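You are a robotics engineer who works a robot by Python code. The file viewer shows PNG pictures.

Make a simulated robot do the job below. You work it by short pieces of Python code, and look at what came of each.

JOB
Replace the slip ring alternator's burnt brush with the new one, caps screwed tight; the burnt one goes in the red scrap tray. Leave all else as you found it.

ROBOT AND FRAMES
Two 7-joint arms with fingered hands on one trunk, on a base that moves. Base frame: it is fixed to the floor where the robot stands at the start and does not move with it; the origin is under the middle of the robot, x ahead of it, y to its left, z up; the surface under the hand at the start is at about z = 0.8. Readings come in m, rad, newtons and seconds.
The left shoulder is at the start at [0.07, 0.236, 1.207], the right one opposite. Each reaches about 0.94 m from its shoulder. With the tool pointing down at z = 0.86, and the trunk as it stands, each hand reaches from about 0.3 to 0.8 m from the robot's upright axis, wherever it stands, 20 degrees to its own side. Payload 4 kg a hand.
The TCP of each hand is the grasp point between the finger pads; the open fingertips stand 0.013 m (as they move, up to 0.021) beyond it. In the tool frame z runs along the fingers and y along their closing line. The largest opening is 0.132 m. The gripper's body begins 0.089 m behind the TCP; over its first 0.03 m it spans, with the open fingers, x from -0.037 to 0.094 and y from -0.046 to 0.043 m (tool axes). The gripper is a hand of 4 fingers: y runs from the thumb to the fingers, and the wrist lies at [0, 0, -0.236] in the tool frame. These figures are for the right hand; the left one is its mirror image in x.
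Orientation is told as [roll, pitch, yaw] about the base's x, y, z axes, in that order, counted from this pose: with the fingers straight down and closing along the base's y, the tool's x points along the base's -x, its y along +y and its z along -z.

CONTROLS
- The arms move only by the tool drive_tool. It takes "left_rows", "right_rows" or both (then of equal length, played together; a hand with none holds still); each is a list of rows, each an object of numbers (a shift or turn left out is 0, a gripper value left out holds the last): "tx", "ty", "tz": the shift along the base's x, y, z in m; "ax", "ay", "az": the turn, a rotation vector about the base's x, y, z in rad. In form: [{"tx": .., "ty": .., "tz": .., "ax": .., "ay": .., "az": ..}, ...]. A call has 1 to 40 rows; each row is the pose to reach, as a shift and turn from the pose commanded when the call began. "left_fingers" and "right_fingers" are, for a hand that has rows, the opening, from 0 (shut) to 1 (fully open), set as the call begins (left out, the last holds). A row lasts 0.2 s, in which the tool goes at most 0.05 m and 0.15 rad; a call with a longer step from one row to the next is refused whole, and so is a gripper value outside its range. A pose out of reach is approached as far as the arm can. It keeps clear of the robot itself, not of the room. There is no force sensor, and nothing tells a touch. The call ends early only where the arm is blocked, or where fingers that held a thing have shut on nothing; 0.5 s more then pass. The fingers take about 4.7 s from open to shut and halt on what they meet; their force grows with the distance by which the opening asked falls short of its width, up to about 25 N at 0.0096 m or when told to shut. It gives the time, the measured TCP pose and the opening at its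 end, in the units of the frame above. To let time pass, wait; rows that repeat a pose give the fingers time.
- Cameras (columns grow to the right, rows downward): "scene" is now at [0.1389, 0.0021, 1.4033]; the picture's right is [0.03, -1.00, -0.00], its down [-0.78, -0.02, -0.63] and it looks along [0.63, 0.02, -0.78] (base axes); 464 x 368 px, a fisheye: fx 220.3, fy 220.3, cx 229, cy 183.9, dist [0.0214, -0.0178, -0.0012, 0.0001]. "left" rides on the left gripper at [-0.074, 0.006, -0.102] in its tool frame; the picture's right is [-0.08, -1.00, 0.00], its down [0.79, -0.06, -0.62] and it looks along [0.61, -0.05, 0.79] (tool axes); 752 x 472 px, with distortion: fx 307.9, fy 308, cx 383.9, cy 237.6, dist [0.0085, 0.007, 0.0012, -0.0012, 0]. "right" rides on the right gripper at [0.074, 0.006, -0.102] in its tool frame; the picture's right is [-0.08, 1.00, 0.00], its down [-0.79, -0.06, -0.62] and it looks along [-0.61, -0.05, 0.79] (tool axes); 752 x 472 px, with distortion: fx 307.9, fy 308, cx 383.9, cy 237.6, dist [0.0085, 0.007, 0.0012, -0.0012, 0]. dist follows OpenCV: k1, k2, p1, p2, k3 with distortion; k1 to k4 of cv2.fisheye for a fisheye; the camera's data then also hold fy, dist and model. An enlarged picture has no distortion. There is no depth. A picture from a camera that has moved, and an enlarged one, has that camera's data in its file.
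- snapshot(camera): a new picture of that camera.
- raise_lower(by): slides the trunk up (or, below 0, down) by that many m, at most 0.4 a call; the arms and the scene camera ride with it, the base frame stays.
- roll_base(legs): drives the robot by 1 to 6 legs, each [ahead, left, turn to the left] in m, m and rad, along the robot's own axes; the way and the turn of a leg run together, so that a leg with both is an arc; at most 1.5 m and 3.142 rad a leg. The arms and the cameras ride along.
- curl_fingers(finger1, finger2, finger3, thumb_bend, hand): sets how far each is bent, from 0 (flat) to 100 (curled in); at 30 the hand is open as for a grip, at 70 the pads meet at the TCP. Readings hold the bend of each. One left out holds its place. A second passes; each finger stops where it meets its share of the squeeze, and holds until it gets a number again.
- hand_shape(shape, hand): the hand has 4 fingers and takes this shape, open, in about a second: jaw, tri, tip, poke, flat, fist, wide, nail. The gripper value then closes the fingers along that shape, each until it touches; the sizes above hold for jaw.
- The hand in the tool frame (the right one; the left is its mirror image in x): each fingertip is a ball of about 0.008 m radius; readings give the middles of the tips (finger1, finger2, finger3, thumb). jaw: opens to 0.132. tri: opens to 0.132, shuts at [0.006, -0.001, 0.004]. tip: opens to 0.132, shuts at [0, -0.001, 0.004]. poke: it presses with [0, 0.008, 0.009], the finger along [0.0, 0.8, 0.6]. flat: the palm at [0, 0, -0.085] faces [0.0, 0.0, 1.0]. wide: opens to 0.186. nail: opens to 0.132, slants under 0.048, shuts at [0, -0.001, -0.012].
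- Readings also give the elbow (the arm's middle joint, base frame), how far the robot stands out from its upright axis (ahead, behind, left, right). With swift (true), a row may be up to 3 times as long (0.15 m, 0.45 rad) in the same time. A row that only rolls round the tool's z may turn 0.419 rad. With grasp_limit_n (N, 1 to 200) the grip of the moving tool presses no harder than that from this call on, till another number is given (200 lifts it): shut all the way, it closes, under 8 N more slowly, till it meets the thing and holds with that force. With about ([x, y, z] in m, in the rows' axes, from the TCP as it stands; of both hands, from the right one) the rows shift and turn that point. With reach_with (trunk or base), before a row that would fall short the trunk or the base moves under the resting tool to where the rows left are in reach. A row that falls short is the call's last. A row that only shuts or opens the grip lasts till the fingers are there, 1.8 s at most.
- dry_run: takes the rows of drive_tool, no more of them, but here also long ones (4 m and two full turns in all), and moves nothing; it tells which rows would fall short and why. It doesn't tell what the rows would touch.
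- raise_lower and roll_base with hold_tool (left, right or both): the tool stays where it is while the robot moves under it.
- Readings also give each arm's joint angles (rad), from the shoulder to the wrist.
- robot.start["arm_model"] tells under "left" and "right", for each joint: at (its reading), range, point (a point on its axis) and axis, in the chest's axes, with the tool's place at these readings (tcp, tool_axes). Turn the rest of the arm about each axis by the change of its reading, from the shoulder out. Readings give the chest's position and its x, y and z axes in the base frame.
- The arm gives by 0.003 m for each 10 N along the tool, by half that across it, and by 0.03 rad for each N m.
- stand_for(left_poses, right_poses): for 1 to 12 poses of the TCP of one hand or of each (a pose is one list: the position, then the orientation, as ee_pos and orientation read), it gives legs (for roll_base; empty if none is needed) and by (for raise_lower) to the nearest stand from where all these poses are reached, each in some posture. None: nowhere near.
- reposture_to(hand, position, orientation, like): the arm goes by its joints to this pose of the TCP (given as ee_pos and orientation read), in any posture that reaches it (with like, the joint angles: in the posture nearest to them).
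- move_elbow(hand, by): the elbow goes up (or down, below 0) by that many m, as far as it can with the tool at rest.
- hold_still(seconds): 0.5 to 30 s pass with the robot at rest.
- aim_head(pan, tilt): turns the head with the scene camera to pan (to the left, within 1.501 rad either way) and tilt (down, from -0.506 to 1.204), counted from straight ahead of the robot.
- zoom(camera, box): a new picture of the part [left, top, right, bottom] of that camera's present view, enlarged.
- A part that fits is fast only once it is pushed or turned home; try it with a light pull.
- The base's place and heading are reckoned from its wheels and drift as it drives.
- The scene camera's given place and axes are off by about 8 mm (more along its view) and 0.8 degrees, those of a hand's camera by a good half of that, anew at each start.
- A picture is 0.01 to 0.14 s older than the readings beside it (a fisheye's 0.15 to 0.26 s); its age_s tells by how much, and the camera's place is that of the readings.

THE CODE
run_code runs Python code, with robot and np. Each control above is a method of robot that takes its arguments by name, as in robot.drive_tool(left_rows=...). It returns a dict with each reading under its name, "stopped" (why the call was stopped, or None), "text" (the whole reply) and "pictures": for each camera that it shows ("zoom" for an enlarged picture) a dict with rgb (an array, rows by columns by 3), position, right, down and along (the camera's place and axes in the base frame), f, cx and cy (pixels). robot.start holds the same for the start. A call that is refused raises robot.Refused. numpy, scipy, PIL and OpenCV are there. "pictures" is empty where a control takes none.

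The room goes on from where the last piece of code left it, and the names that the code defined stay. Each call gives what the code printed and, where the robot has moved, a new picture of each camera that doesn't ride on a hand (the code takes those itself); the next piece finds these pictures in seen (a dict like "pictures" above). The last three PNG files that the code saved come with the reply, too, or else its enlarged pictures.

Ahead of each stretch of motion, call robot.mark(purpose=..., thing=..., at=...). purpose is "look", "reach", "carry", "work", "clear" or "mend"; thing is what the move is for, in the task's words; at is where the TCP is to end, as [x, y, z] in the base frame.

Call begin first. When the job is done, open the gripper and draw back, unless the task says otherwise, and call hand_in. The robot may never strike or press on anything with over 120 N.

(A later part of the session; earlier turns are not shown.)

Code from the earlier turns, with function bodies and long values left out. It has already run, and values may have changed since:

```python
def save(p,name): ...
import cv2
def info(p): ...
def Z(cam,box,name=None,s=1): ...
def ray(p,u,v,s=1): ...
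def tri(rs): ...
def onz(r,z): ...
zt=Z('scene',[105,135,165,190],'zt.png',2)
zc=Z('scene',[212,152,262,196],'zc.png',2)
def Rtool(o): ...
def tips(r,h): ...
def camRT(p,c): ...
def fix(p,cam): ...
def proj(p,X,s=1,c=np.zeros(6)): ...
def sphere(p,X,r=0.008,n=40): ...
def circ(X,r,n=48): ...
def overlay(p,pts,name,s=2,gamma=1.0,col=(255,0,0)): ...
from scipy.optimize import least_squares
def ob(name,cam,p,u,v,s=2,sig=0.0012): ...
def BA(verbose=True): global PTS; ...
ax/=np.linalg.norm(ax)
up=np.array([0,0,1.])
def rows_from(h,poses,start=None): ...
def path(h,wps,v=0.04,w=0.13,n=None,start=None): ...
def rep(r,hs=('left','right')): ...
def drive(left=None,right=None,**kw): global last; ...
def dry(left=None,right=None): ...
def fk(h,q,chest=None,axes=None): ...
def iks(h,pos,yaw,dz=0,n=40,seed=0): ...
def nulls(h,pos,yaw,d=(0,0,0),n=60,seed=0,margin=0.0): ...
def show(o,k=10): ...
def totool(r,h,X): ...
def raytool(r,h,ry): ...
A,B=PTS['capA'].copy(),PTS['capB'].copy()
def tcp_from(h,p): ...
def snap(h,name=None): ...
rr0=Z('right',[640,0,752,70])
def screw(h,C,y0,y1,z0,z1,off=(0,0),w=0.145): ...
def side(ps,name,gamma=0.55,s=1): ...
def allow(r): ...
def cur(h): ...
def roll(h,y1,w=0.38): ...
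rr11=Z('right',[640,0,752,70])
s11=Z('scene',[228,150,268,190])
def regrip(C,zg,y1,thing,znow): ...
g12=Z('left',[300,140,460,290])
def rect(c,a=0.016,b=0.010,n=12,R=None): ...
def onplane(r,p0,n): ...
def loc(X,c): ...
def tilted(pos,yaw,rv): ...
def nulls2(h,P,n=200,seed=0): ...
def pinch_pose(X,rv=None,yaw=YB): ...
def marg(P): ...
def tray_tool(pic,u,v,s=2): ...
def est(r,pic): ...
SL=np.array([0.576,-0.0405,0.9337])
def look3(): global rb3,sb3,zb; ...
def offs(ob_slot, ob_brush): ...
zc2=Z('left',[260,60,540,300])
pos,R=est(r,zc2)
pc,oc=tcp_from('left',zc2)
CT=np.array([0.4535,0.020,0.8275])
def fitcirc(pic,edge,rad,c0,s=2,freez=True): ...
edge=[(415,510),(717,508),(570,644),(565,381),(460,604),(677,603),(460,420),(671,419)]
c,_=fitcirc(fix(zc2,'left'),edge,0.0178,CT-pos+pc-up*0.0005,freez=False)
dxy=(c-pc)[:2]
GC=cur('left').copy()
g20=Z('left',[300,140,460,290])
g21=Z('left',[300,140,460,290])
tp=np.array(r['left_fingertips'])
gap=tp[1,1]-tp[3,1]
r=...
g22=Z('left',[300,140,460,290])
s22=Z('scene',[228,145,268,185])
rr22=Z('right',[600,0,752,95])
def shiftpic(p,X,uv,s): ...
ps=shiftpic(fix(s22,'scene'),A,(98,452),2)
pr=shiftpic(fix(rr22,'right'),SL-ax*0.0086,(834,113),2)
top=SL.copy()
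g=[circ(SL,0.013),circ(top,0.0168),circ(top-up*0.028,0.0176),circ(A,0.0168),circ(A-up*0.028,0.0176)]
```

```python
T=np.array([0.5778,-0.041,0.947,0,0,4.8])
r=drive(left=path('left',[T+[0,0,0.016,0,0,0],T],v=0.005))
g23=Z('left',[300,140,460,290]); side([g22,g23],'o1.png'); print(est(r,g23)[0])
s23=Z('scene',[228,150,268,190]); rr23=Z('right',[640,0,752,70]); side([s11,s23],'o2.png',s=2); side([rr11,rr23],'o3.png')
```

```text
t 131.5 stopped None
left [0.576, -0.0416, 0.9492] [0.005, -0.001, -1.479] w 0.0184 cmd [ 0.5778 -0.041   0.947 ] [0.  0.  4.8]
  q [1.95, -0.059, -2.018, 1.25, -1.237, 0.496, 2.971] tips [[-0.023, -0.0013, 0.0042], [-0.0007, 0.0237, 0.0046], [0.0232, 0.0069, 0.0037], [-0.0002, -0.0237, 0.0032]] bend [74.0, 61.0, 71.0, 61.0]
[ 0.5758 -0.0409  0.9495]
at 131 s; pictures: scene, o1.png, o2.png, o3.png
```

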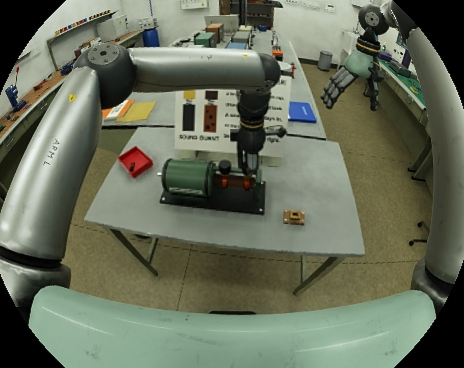

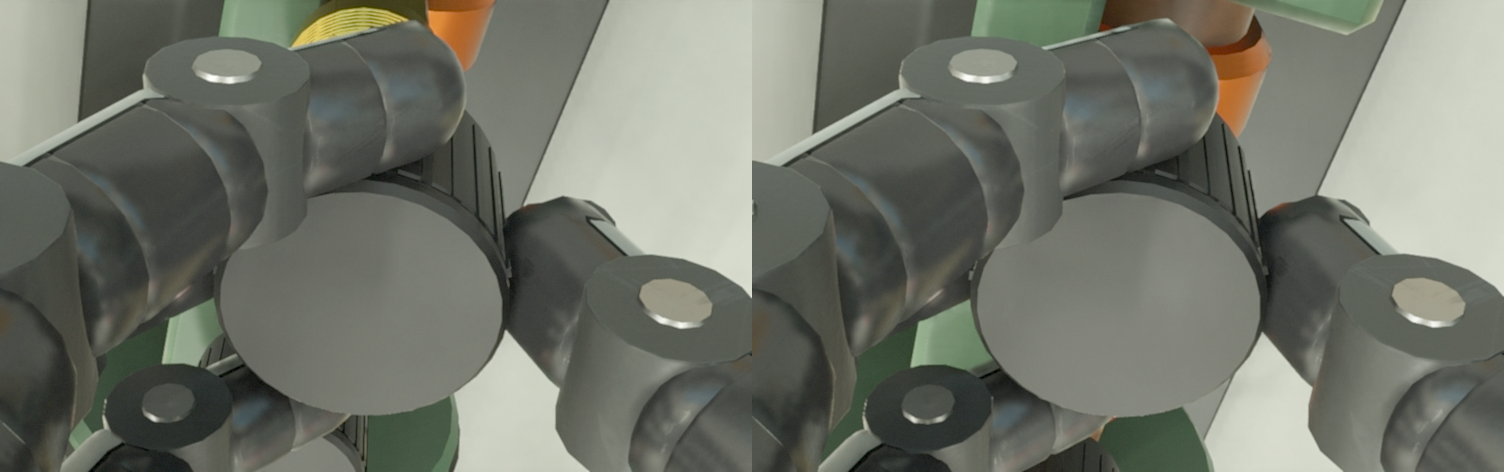

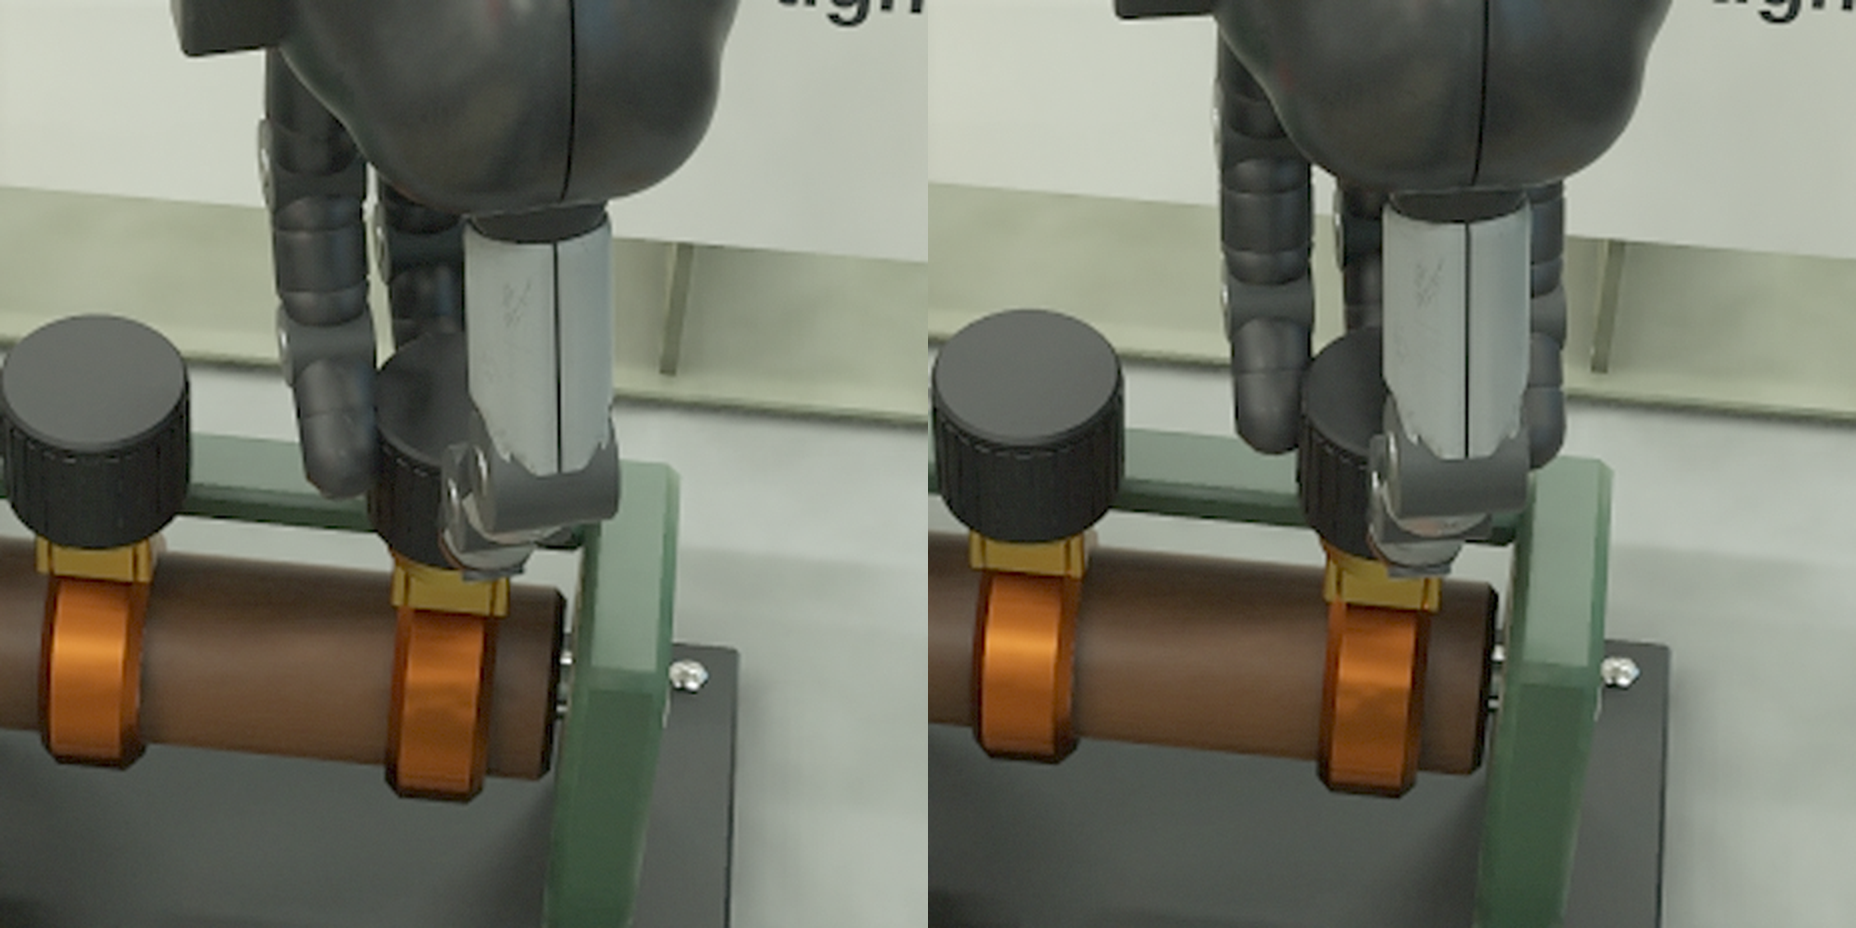

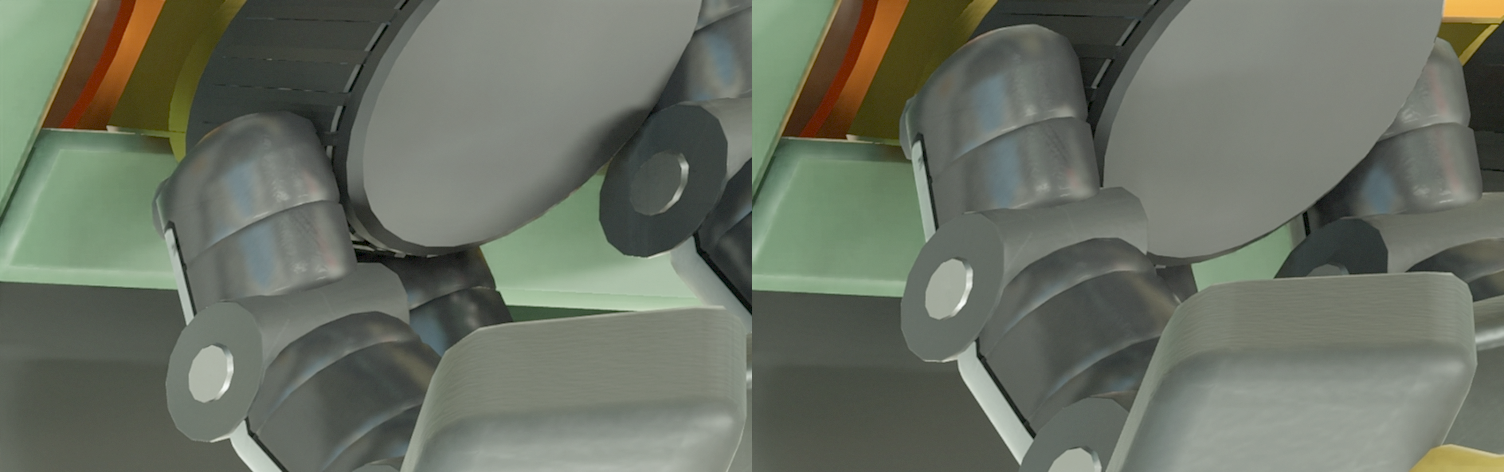

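```python
def height(p,ref=None):
    ref=ref or rr0
    g=lambda q: cv2.cvtColor(q['rgb'],cv2.COLOR_RGB2GRAY).astype('float32')
    a,b=g(ref),g(p)
    tm=cv2.matchTemplate(b[20:200,0:150],a[50:160,25:110],cv2.TM_CCOEFF_NORMED); _,mv,_,ml=cv2.minMaxLoc(tm); dx,dy=ml[0]-25,ml[1]+20-50
    M=np.float32([[1,0,-dx],[0,1,-dy]]); q=dict(p); q['rgb']=cv2.warpAffine(p['rgb'],M,(752,472)); print('bg',dx,dy,round(mv,2)); return q
CB=np.array([0.5779,-0.0401])
def stroke(y0,y1,z,w=0.3): return [[CB[0],CB[1],z,0,0,y0-0.1]]+list(screw('left',CB,y0-0.1,y1,z,z,w=w))
for y1 in(-1.65,-1.55,-1.45,-1.35):
    tx=robot.dry_run(left_rows=rows_from('left',stroke(4.8,y1,0.946)))['text'].split('\n')[0]; print(y1,tx)
    if 'every row' in tx: break
y1+=0.05
robot.mark(purpose='work',thing='right brush cap',at=[0.578,-0.04,0.946])
r=drive(left=stroke(4.8,y1,0.946)); allow(r); total=4.8-y1
g24=Z('left',[300,140,460,290]); side([g23,g24],'o1.png'); print(est(r,g24)[0])
rr24=Z('right',[640,0,752,70]); side([height(rr23),height(rr24)],'o3.png')
```

```text
-1.65 every row is in reach
t 136.5 stopped None
left [0.5744, -0.0405, 0.9473] [0.001, 0.0, -1.599] w 0.0188 cmd [ 0.5779 -0.0401  0.946 ] [ 0.   0.  -1.6]
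  q [2.217, -0.209, -2.494, 1.401, -0.562, 0.77, -3.021] tips [[-0.023, -0.0002, 0.0049], [-0.0001, 0.0244, 0.0045], [0.0232, 0.0069, 0.0037], [-0.0004, -0.0229, 0.0032]] bend [73.0, 60.0, 71.0, 61.0]
["left joints allow a turn about the tool's z of: [0.0, -6.283]"]
[ 0.5749 -0.04    0.9475]
bg -7 2 0.98
bg -2 1 0.98
at 137 s; pictures: scene, o1.png, o3.png
```

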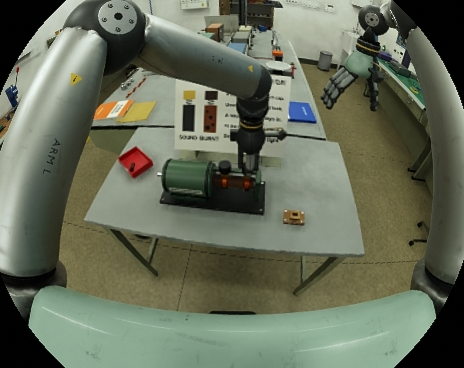

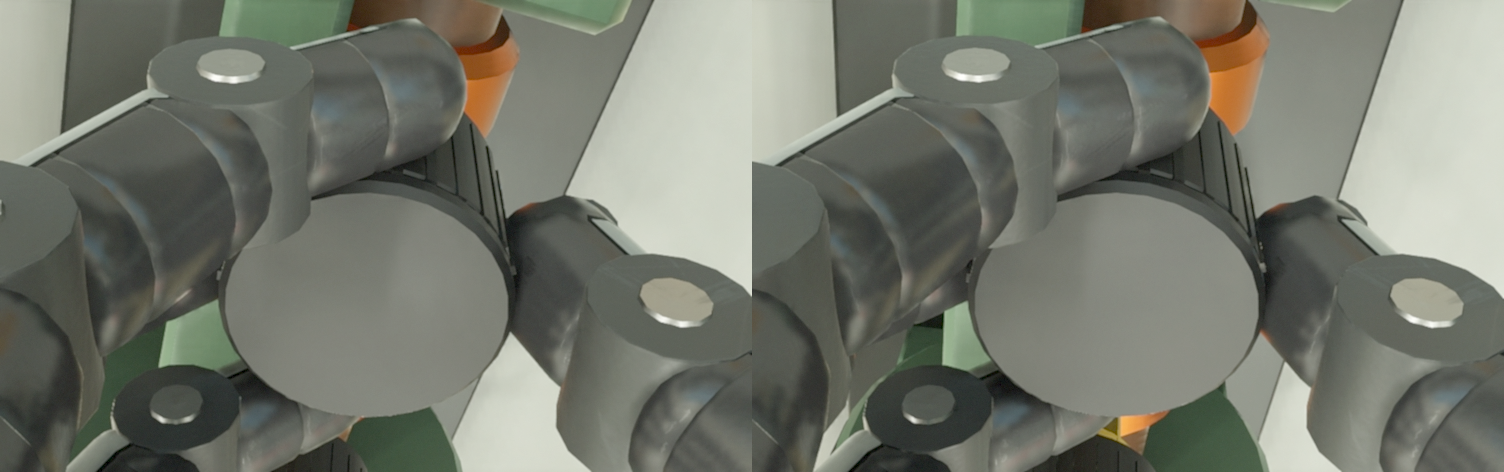

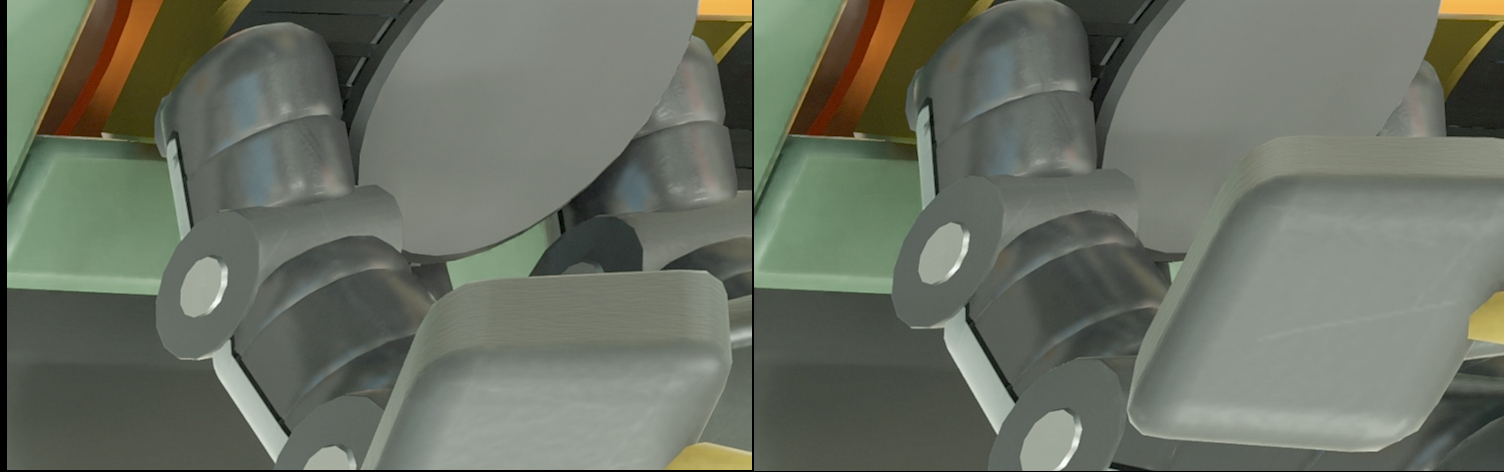

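```python
def regrip(C,zg,y1,thing,znow):
    global free
    y0=cur('left')[5]; sg=np.sign(y1-y0)
    T=np.array([C[0],C[1],zg,0,0,y1]); c=cur('left')
    robot.mark(purpose='reach',thing=thing,at=[float(x) for x in T[:3]])
    r=drive(left=[[c[0],c[1],znow,0,0,y0]]*3+[[C[0],C[1],znow+0.005,0,0,y0],[C[0],C[1],0.960,0,0,y0+0.1*sg]],left_fingers=0.37)
    assert r['left_gripper_width']>0.04 and not r['stopped']
    r=drive(left=roll('left',y1-0.2*sg)); assert not r['stopped']
    r=drive(left=path('left',[T],v=0.01)); assert not r['stopped']
    free=Z('right',[640,0,752,70])
    return drive(left=[T],left_fingers=0.0)
r=regrip(CB,0.946,4.85,'right brush cap',0.947); f1=free
g25=Z('left',[300,140,460,290])
robot.mark(purpose='work',thing='right brush cap',at=[0.578,-0.04,0.9445])
r=drive(left=stroke(4.85,-1.6,0.9445)); allow(r); total+=6.45
g26=Z('left',[300,140,460,290]); side([g25,g26],'o1.png'); print(est(r,g26)[0])
rr26=Z('right',[640,0,752,70]); side([height(f1),height(rr26)],'o3.png')
```

```text
t 138.0 stopped None
left [0.5745, -0.0406, 0.9616] [0.001, -0.006, -1.496] w 0.056 cmd [ 0.5779 -0.0401  0.96  ] [ 0.   0.  -1.5]
  q [2.231, -0.192, -2.466, 1.403, -0.599, 0.784, -2.939] tips [[-0.0231, 0.0336, 0.0039], [0.0, 0.0388, 0.005], [0.0232, 0.034, 0.0042], [-0.0001, -0.0367, 0.0036]] bend [55.0, 51.0, 54.0, 53.0]
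t 142.2 stopped None
left [0.5767, -0.041, 0.9611] [-0.002, -0.006, -1.634] w 0.0504 cmd [ 0.5779 -0.0401  0.96  ] [0.   0.   4.65]
  q [1.918, -0.044, -1.934, 1.213, -1.333, 0.456, 2.758] tips [[-0.0235, 0.0328, 0.0046], [-0.0003, 0.0328, 0.0047], [0.0226, 0.0319, 0.0049], [0.0003, -0.0349, 0.0031]] bend [55.0, 55.0, 55.0, 55.0]
t 143.5 stopped None
left [0.5776, -0.0413, 0.9473] [-0.002, -0.005, -1.435] w 0.0504 cmd [ 0.5779 -0.0401  0.946 ] [0.   0.   4.85]
  q [1.887, -0.042, -1.925, 1.213, -1.33, 0.422, 2.958] tips [[-0.0235, 0.0328, 0.0046], [-0.0003, 0.0328, 0.0047], [0.0226, 0.0319, 0.0049], [0.0003, -0.0349, 0.0031]] bend [55.0, 55.0, 55.0, 55.0]
t 146.2 stopped None
left [0.5778, -0.041, 0.9468] [-0.002, -0.003, -1.436] w 0.0221 cmd [ 0.5779 -0.0401  0.946 ] [0.   0.   4.85]
  q [1.887, -0.042, -1.927, 1.213, -1.328, 0.422, 2.955] tips [[-0.023, 0.0037, 0.0036], [0.0004, 0.0238, 0.0057], [0.0226, 0.0088, 0.0052], [0.0, -0.0237, 0.0035]] bend [72.0, 60.0, 70.0, 60.0]
t 151.5 stopped None
left [0.5757, -0.0411, 0.9453] [0.002, 0.0, -1.6] w 0.0205 cmd [ 0.5779 -0.0401  0.9445] [ 0.   0.  -1.6]
  q [2.208, -0.206, -2.487, 1.401, -0.574, 0.761, -3.028] tips [[-0.023, 0.0035, 0.0043], [0.0004, 0.0238, 0.0057], [0.0234, 0.0076, 0.0049], [0.0001, -0.0233, 0.0043]] bend [72.0, 60.0, 70.0, 61.0]
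["left joints allow a turn about the tool's z of: [0.0, -6.283]"]
[ 0.5753 -0.0406  0.9453]
bg 0 -2 0.98
bg 0 3 0.98
at 151 s; pictures: scene, o1.png, o3.png
```

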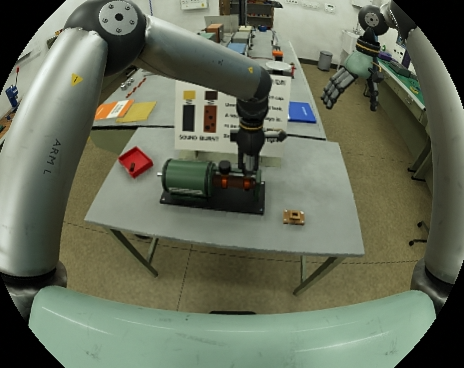

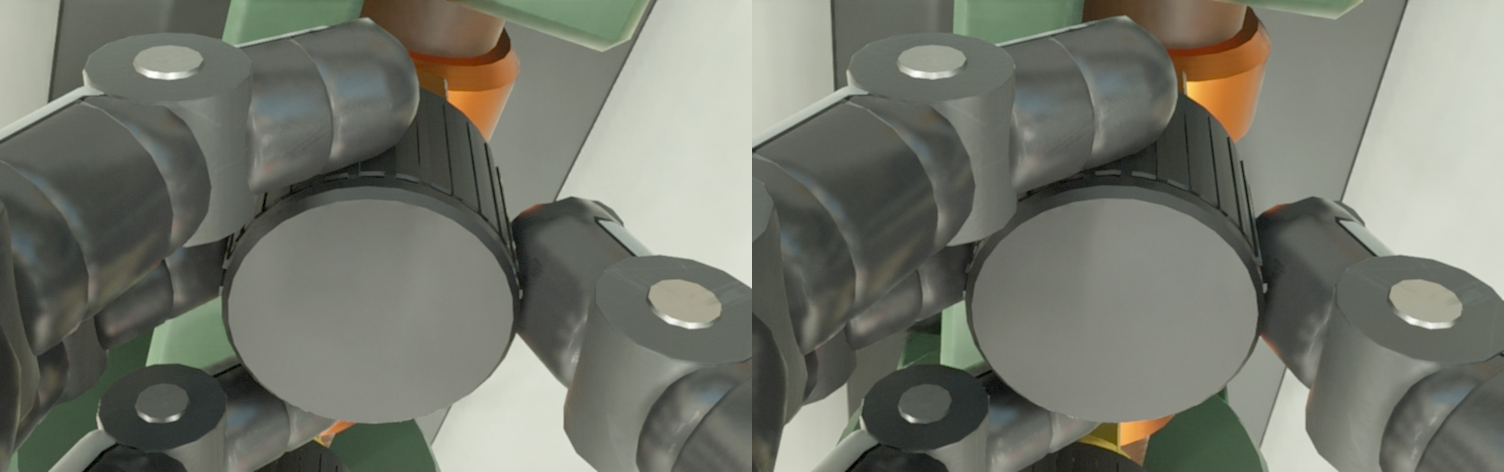

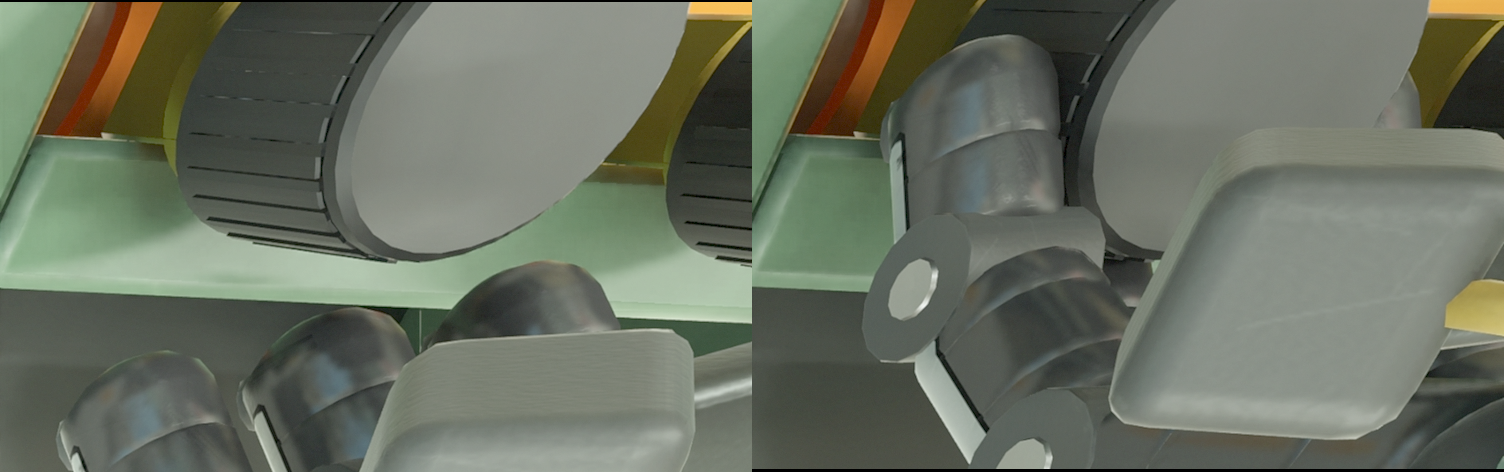

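```python
r=regrip(CB,0.9445,4.9,'right brush cap',0.945); f2=free
g27=Z('left',[300,140,460,290])
robot.mark(purpose='work',thing='right brush cap',at=[0.578,-0.04,0.9432])
r=drive(left=stroke(4.9,-0.7,0.9432)); allow(r); total+=5.6; print(total)
g28=Z('left',[300,140,460,290]); side([g27,g28],'o1.png'); print(est(r,g28)[0])
rr28=Z('right',[640,0,752,70]); side([height(f2),height(rr28)],'o3.png')
```

```text
t 154.0 stopped None
left [0.5779, -0.0417, 0.9613] [0.0, -0.006, -1.498] w 0.0497 cmd [ 0.5779 -0.0401  0.96  ] [ 0.   0.  -1.5]
  q [2.229, -0.194, -2.466, 1.396, -0.602, 0.785, -2.944] tips [[-0.0228, 0.0338, 0.0044], [0.0006, 0.0327, 0.0046], [0.0229, 0.0334, 0.0051], [0.0006, -0.0344, 0.0031]] bend [55.0, 55.0, 55.0, 55.0]
t 158.1 stopped None
left [0.578, -0.0412, 0.9609] [-0.004, -0.004, -1.579] w 0.0497 cmd [ 0.5779 -0.0401  0.96  ] [0.  0.  4.7]
  q [1.922, -0.047, -1.941, 1.211, -1.326, 0.464, 2.813] tips [[-0.0228, 0.0338, 0.0044], [0.0006, 0.0327, 0.0046], [0.0229, 0.0334, 0.0051], [0.0006, -0.0344, 0.0031]] bend [55.0, 55.0, 55.0, 55.0]
t 159.3 stopped None
left [0.5776, -0.04, 0.9447] [-0.002, -0.004, -1.381] w 0.0497 cmd [ 0.5779 -0.0401  0.9445] [0.  0.  4.9]
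  q [1.874, -0.037, -1.909, 1.208, -1.344, 0.405, 3.002] tips [[-0.0228, 0.0338, 0.0044], [0.0006, 0.0327, 0.0046], [0.0229, 0.0334, 0.0051], [0.0006, -0.0344, 0.0031]] bend [55.0, 55.0, 55.0, 55.0]
t 162.0 stopped None
left [0.5765, -0.0393, 0.9445] [-0.002, -0.004, -1.382] w 0.0213 cmd [ 0.5779 -0.0401  0.9445] [0.  0.  4.9]
  q [1.873, -0.037, -1.909, 1.211, -1.344, 0.403, 3.004] tips [[-0.0226, 0.0047, 0.0047], [0.0001, 0.0233, 0.005], [0.0227, 0.0062, 0.0038], [0.0003, -0.0228, 0.0027]] bend [71.0, 60.0, 71.0, 61.0]
t 166.7 stopped None
left [0.5761, -0.0403, 0.9436] [0.005, -0.001, -0.704] w 0.0207 cmd [ 0.5779 -0.0401  0.9432] [ 0.   0.  -0.7]
  q [2.087, -0.126, -2.276, 1.335, -0.915, 0.66, -2.346] tips [[-0.0226, 0.0052, 0.0052], [0.0001, 0.0233, 0.005], [0.0235, 0.0048, 0.0036], [0.0003, -0.0228, 0.0027]] bend [71.0, 60.0, 71.0, 61.0]
["left joints allow a turn about the tool's z of: [0.873, -5.585]"]
18.45
[ 0.5765 -0.0403  0.9435]
bg -2 -1 0.99
bg -2 4 0.98
at 167 s; pictures: scene, o1.png, o3.png
```

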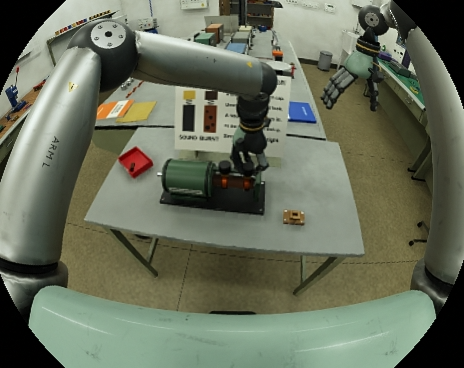

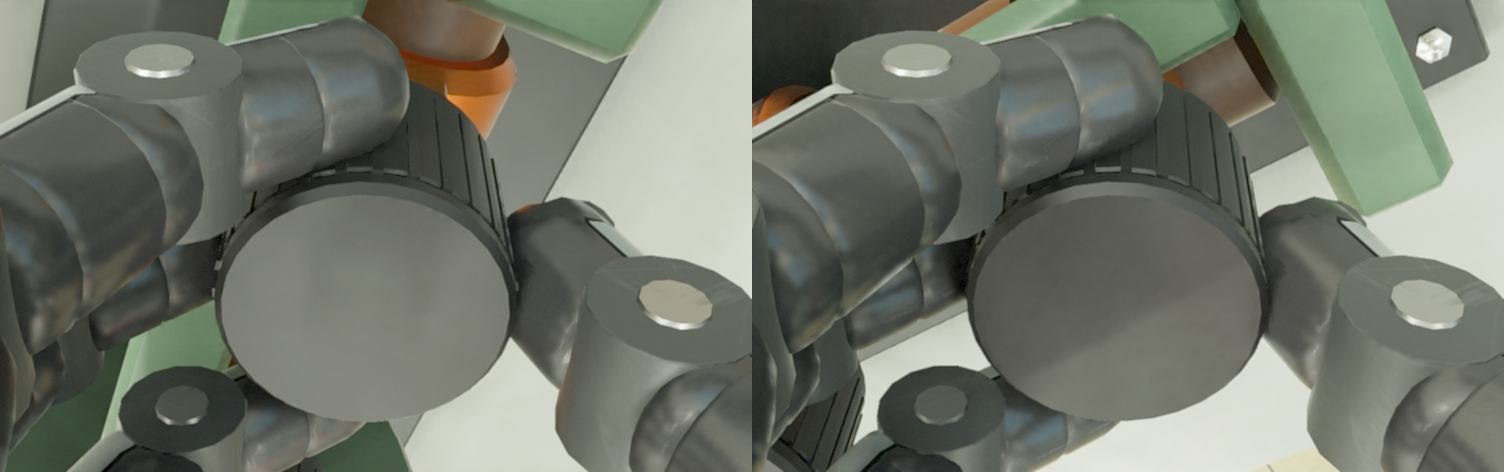

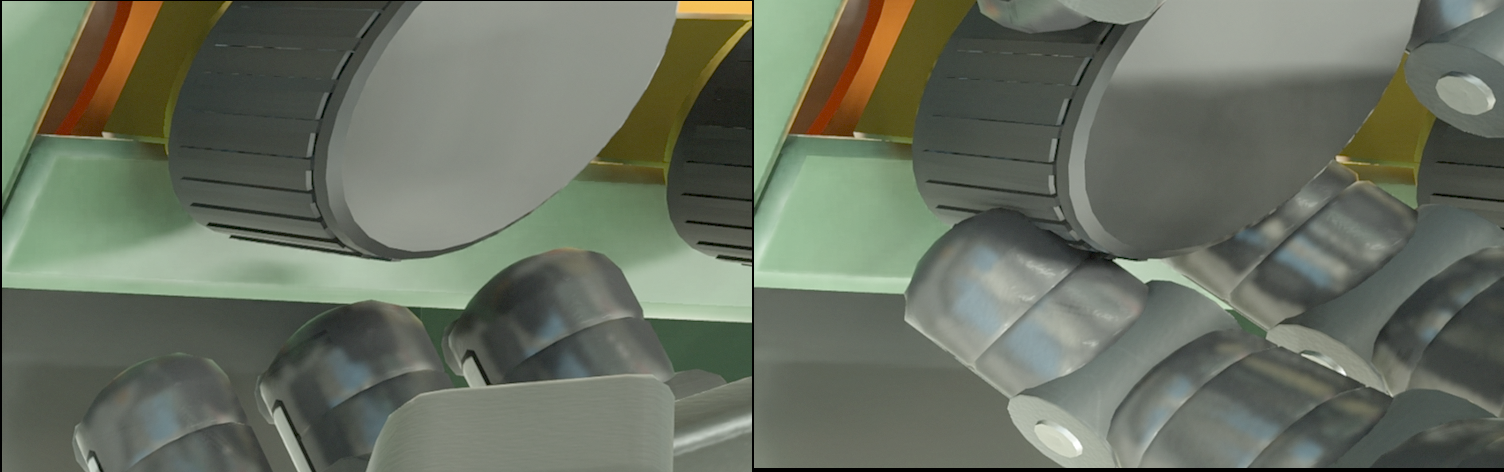

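```python
r=drive(left=screw('left',CB,-0.7,-1.22,0.9432,0.9432,w=0.11)); total+=0.52; print(total)
g29=Z('left',[300,140,460,290]); side([g28,g29],'o1.png'); print(tcp_from('left',g29))
rr29=Z('right',[640,0,752,70]); side([height(rr0),height(rr29)],'o3.png')
```

```text
t 168.3 stopped None
left [0.5757, -0.04, 0.9436] [0.003, -0.002, -1.206] w 0.0207 cmd [ 0.5779 -0.0401  0.9432] [ 0.    0.   -1.22]
  q [2.145, -0.157, -2.372, 1.374, -0.766, 0.709, -2.754] tips [[-0.0226, 0.0052, 0.0052], [0.0004, 0.0239, 0.0039], [0.0235, 0.0048, 0.0036], [0.0003, -0.0228, 0.0027]] bend [71.0, 60.0, 71.0, 61.0]
18.97
(array([ 0.5757, -0.0398,  0.9435]), array([ 0.0017,  0.0019, -1.2079]))
bg 0 0 1.0
bg 1 -1 0.99
at 168 s; pictures: scene, o1.png, o3.png
```

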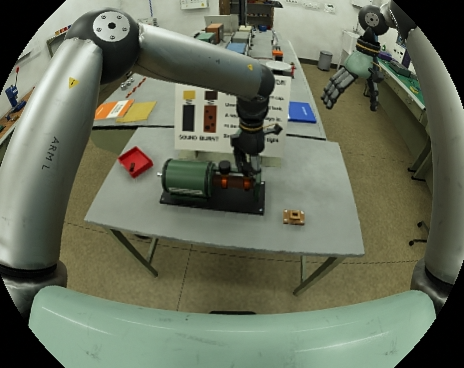

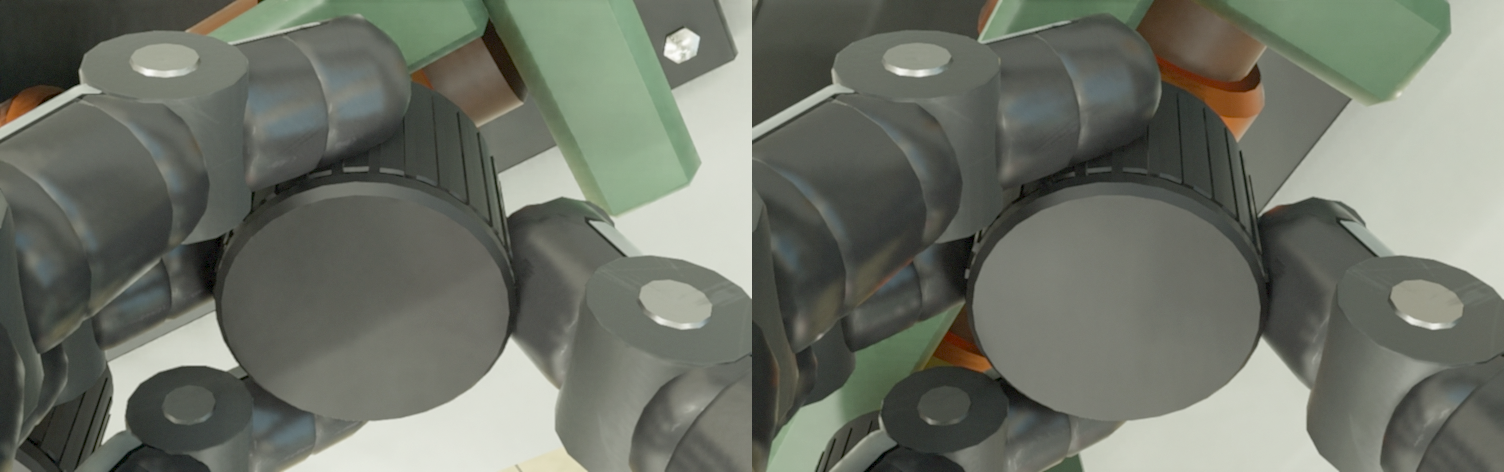

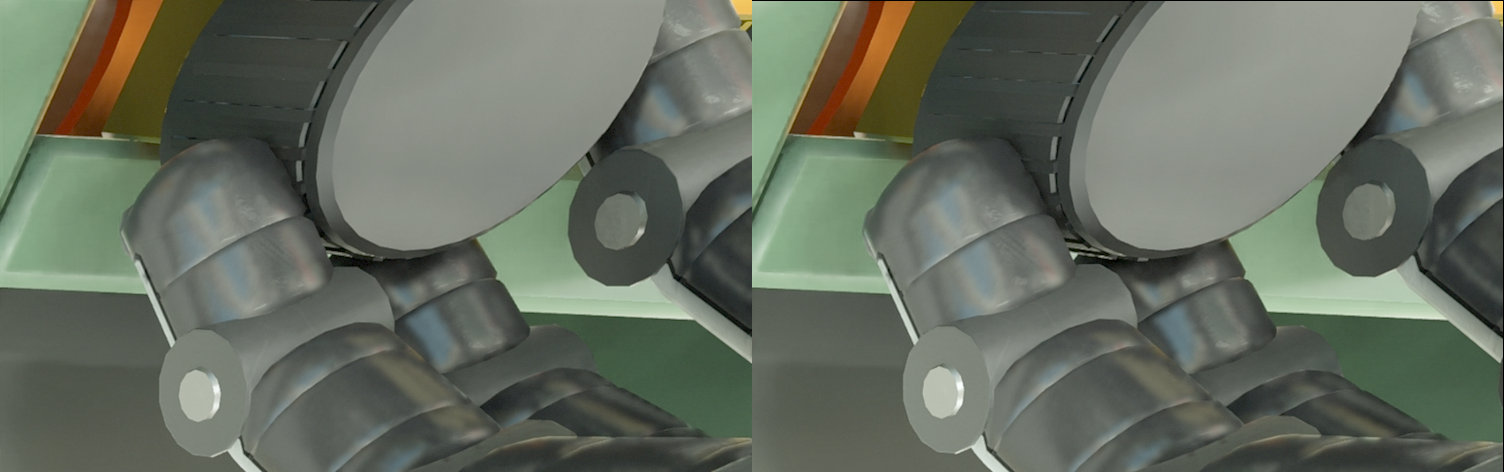

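```python
r=drive(left=screw('left',CB,-1.22,-1.35,0.9432,0.9432,w=0.07))
g30=Z('left',[300,140,460,290]); side([g29,g30],'o1.png'); print(tcp_from('left',g30))
rr30=Z('right',[640,0,752,70]); side([height(rr29),height(rr30)],'o3.png')
```

```text
t 169.2 stopped None
left [0.5757, -0.0408, 0.9432] [0.002, -0.006, -1.334] w 0.0203 cmd [ 0.5779 -0.0401  0.9432] [ 0.    0.   -1.35]
  q [2.157, -0.164, -2.395, 1.381, -0.724, 0.719, -2.857] tips [[-0.0232, 0.0043, 0.0051], [-0.0003, 0.0254, 0.0047], [0.0225, 0.0026, 0.0037], [0.0003, -0.0228, 0.0027]] bend [71.0, 60.0, 72.0, 61.0]
(array([ 0.5745, -0.0398,  0.9431]), array([ 0.0003, -0.003 , -1.3348]))
bg 1 -1 0.99
bg -2 2 0.98
at 169 s; pictures: scene, o1.png, o3.png
```

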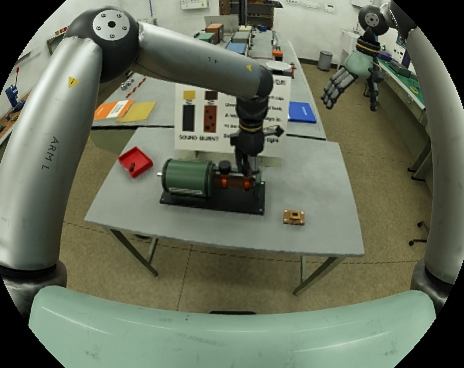

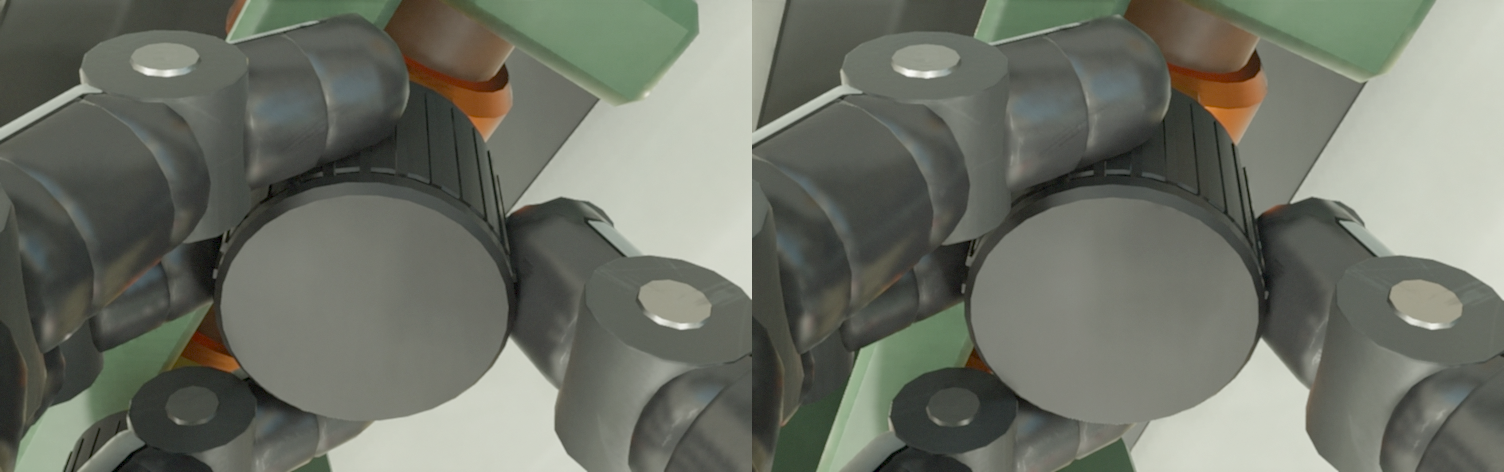

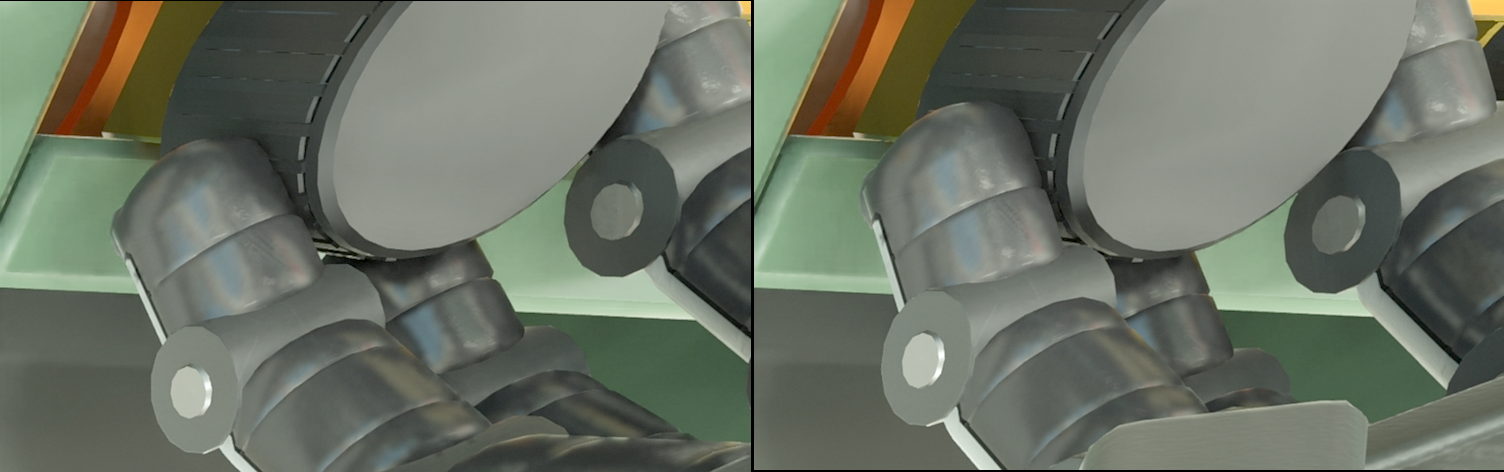

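```python
c=cur('left'); c[5]=-1.34
robot.mark(purpose='clear',thing='right brush cap',at=[0.52,0.18,1.1])
r=drive(left=[c]*4+[c+[0,0,z,0,0,0] for z in(0.006,0.02,0.04)],left_fingers=0.4)
P=path('left',[[0.565,0.0,1.04,0,0,-1.15],[0.52,0.18,1.1,0,0,-0.5]],v=0.03)
d=dry(left=P); assert 'every row' in d['text']
r=drive(left=P,left_fingers=1.0)
rrf=Z('right',[640,0,752,70]); side([height(rr30),height(rrf)],'o3.png')
zcf=Z('scene',[212,152,262,196]); side([zc,zcf],'o2.png',0.7,2)
ztf=Z('scene',[105,135,165,190]); znf=Z('scene',[278,198,310,230]); side([zt,ztf,znf],'o1.png',0.9)
```

```text
t 171.1 stopped None
left [0.5761, -0.0409, 0.9846] [0.001, -0.004, -1.335] w 0.0561 cmd [ 0.5779 -0.0401  0.9832] [ 0.    0.   -1.34]
  q [2.231, -0.157, -2.382, 1.375, -0.745, 0.796, -2.873] tips [[-0.0231, 0.0347, 0.0044], [-0.0001, 0.0375, 0.0059], [0.0232, 0.0352, 0.0053], [-0.0005, -0.0387, 0.0036]] bend [54.0, 51.0, 54.0, 53.0]
every row is in reach
left fingertips at the last pose, as now bent (base frame): [[0.556, 0.199, 1.096], [0.537, 0.213, 1.095], [0.515, 0.221, 1.096], [0.5, 0.146, 1.097]]
t 173.8 stopped None
left [0.5183, 0.1796, 1.0989] [0.0, -0.007, -0.498] w 0.132 cmd [0.52 0.18 1.1 ] [ 0.   0.  -0.5]
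  q [2.491, 0.463, -2.26, 1.796, -1.192, 0.726, -2.449] tips [[-0.0233, 0.0733, 0.0059], [-0.0004, 0.0744, 0.0058], [0.0233, 0.0737, 0.0057], [-0.0003, -0.075, 0.0038]] bend [30.0, 30.0, 30.0, 27.0]
bg -2 2 0.98
bg -10 1 0.99
at 174 s; pictures: scene, o3.png, o2.png, o1.png
```

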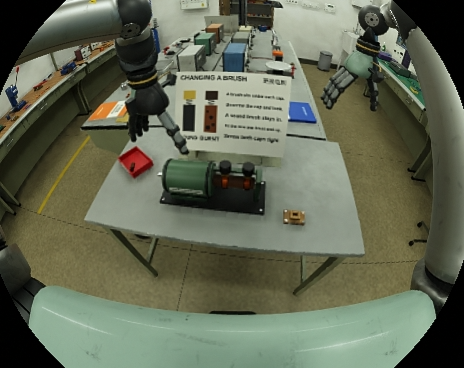

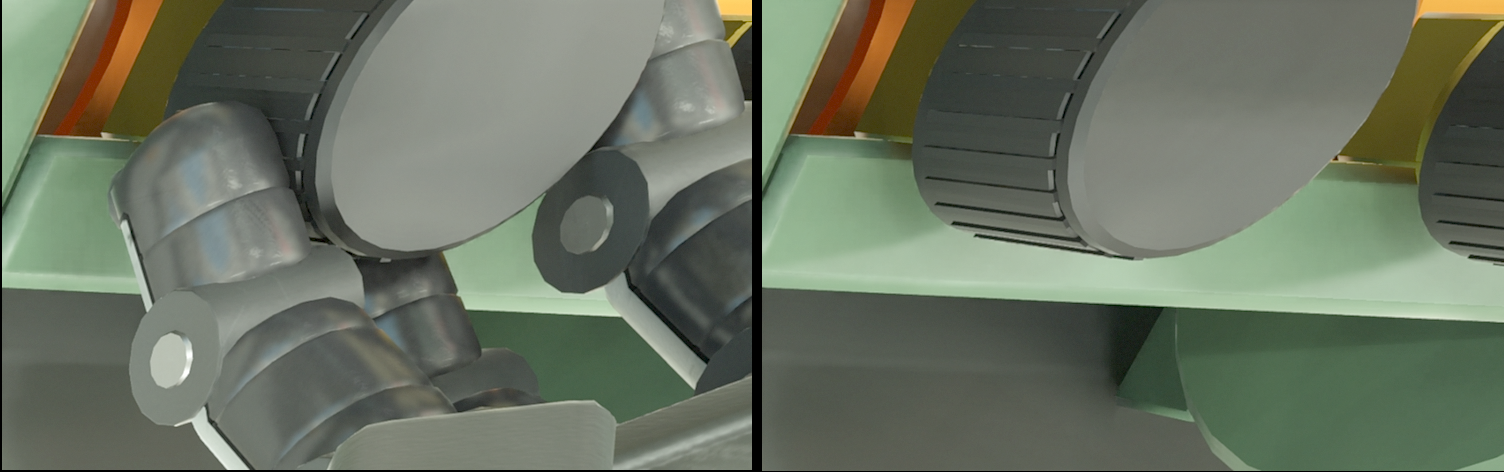

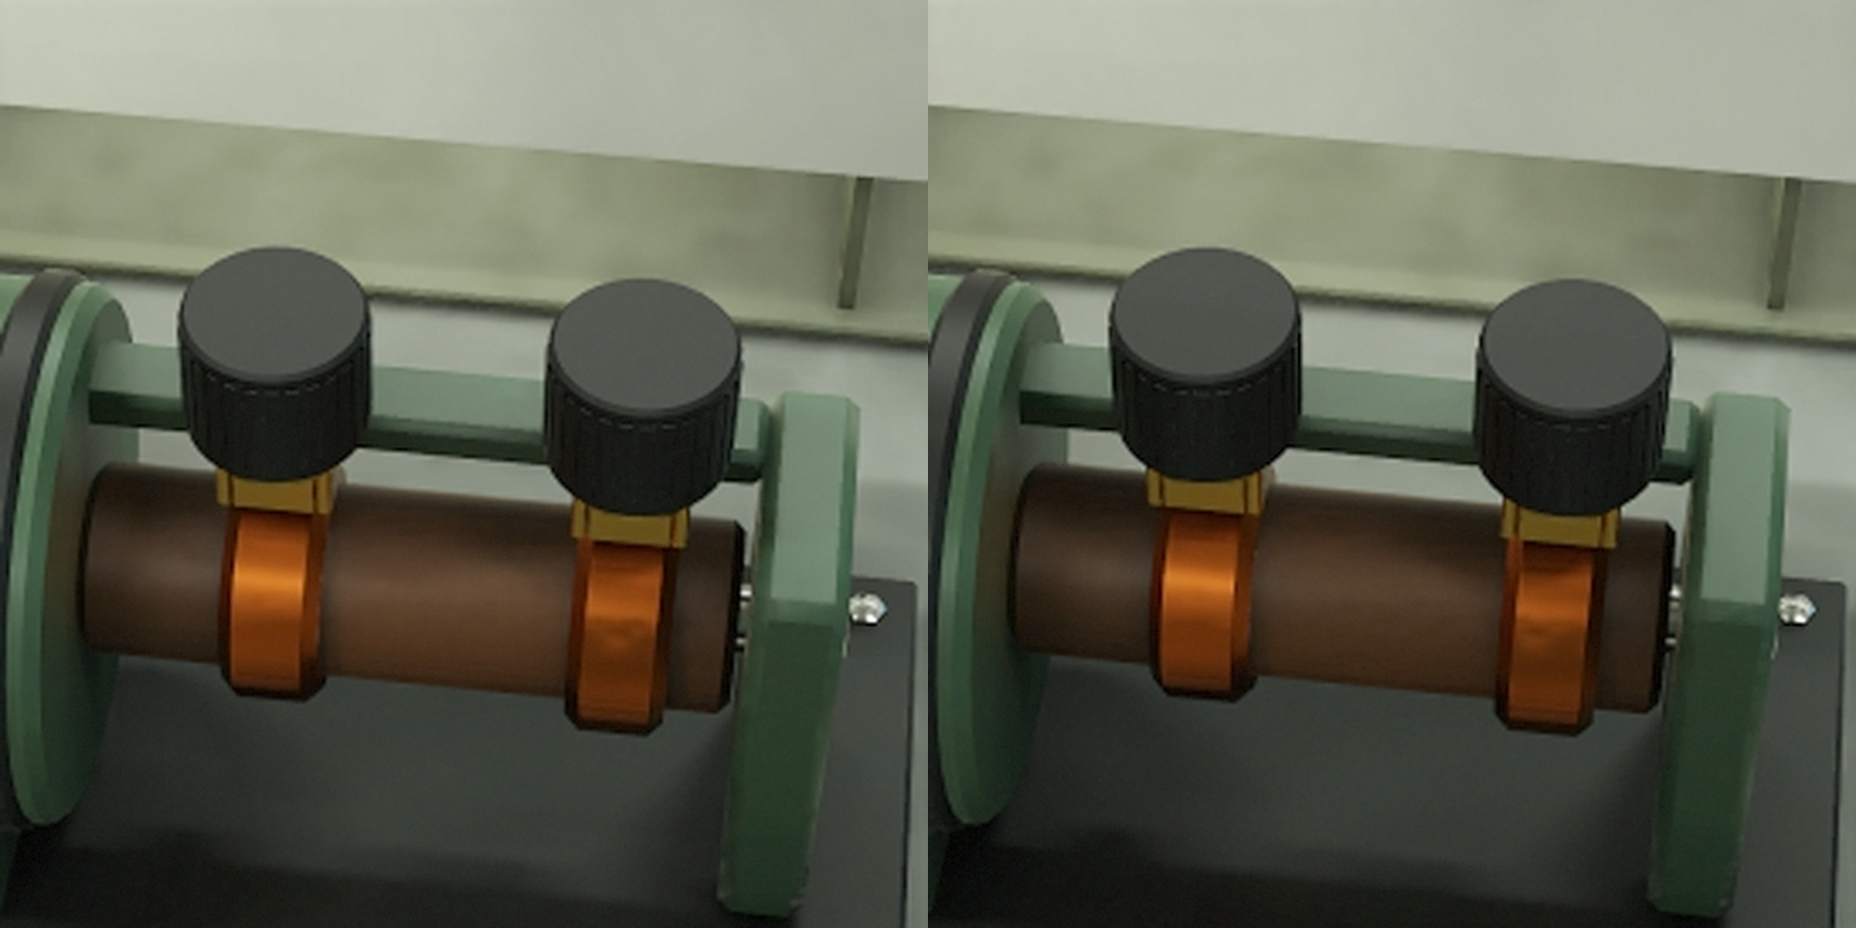

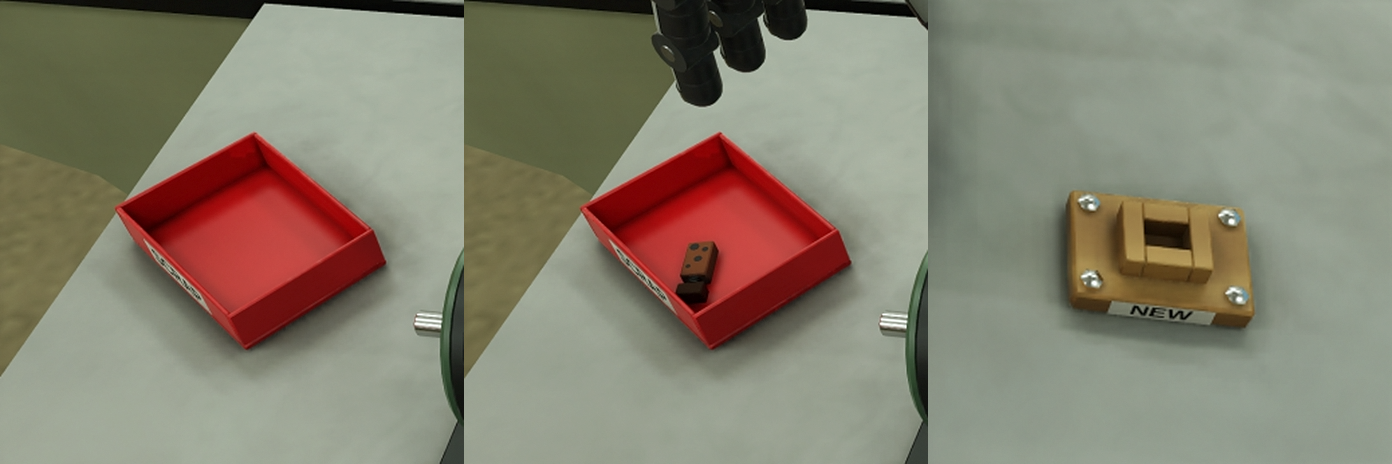

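Request:
hand_in()

```text
Handed in.
```

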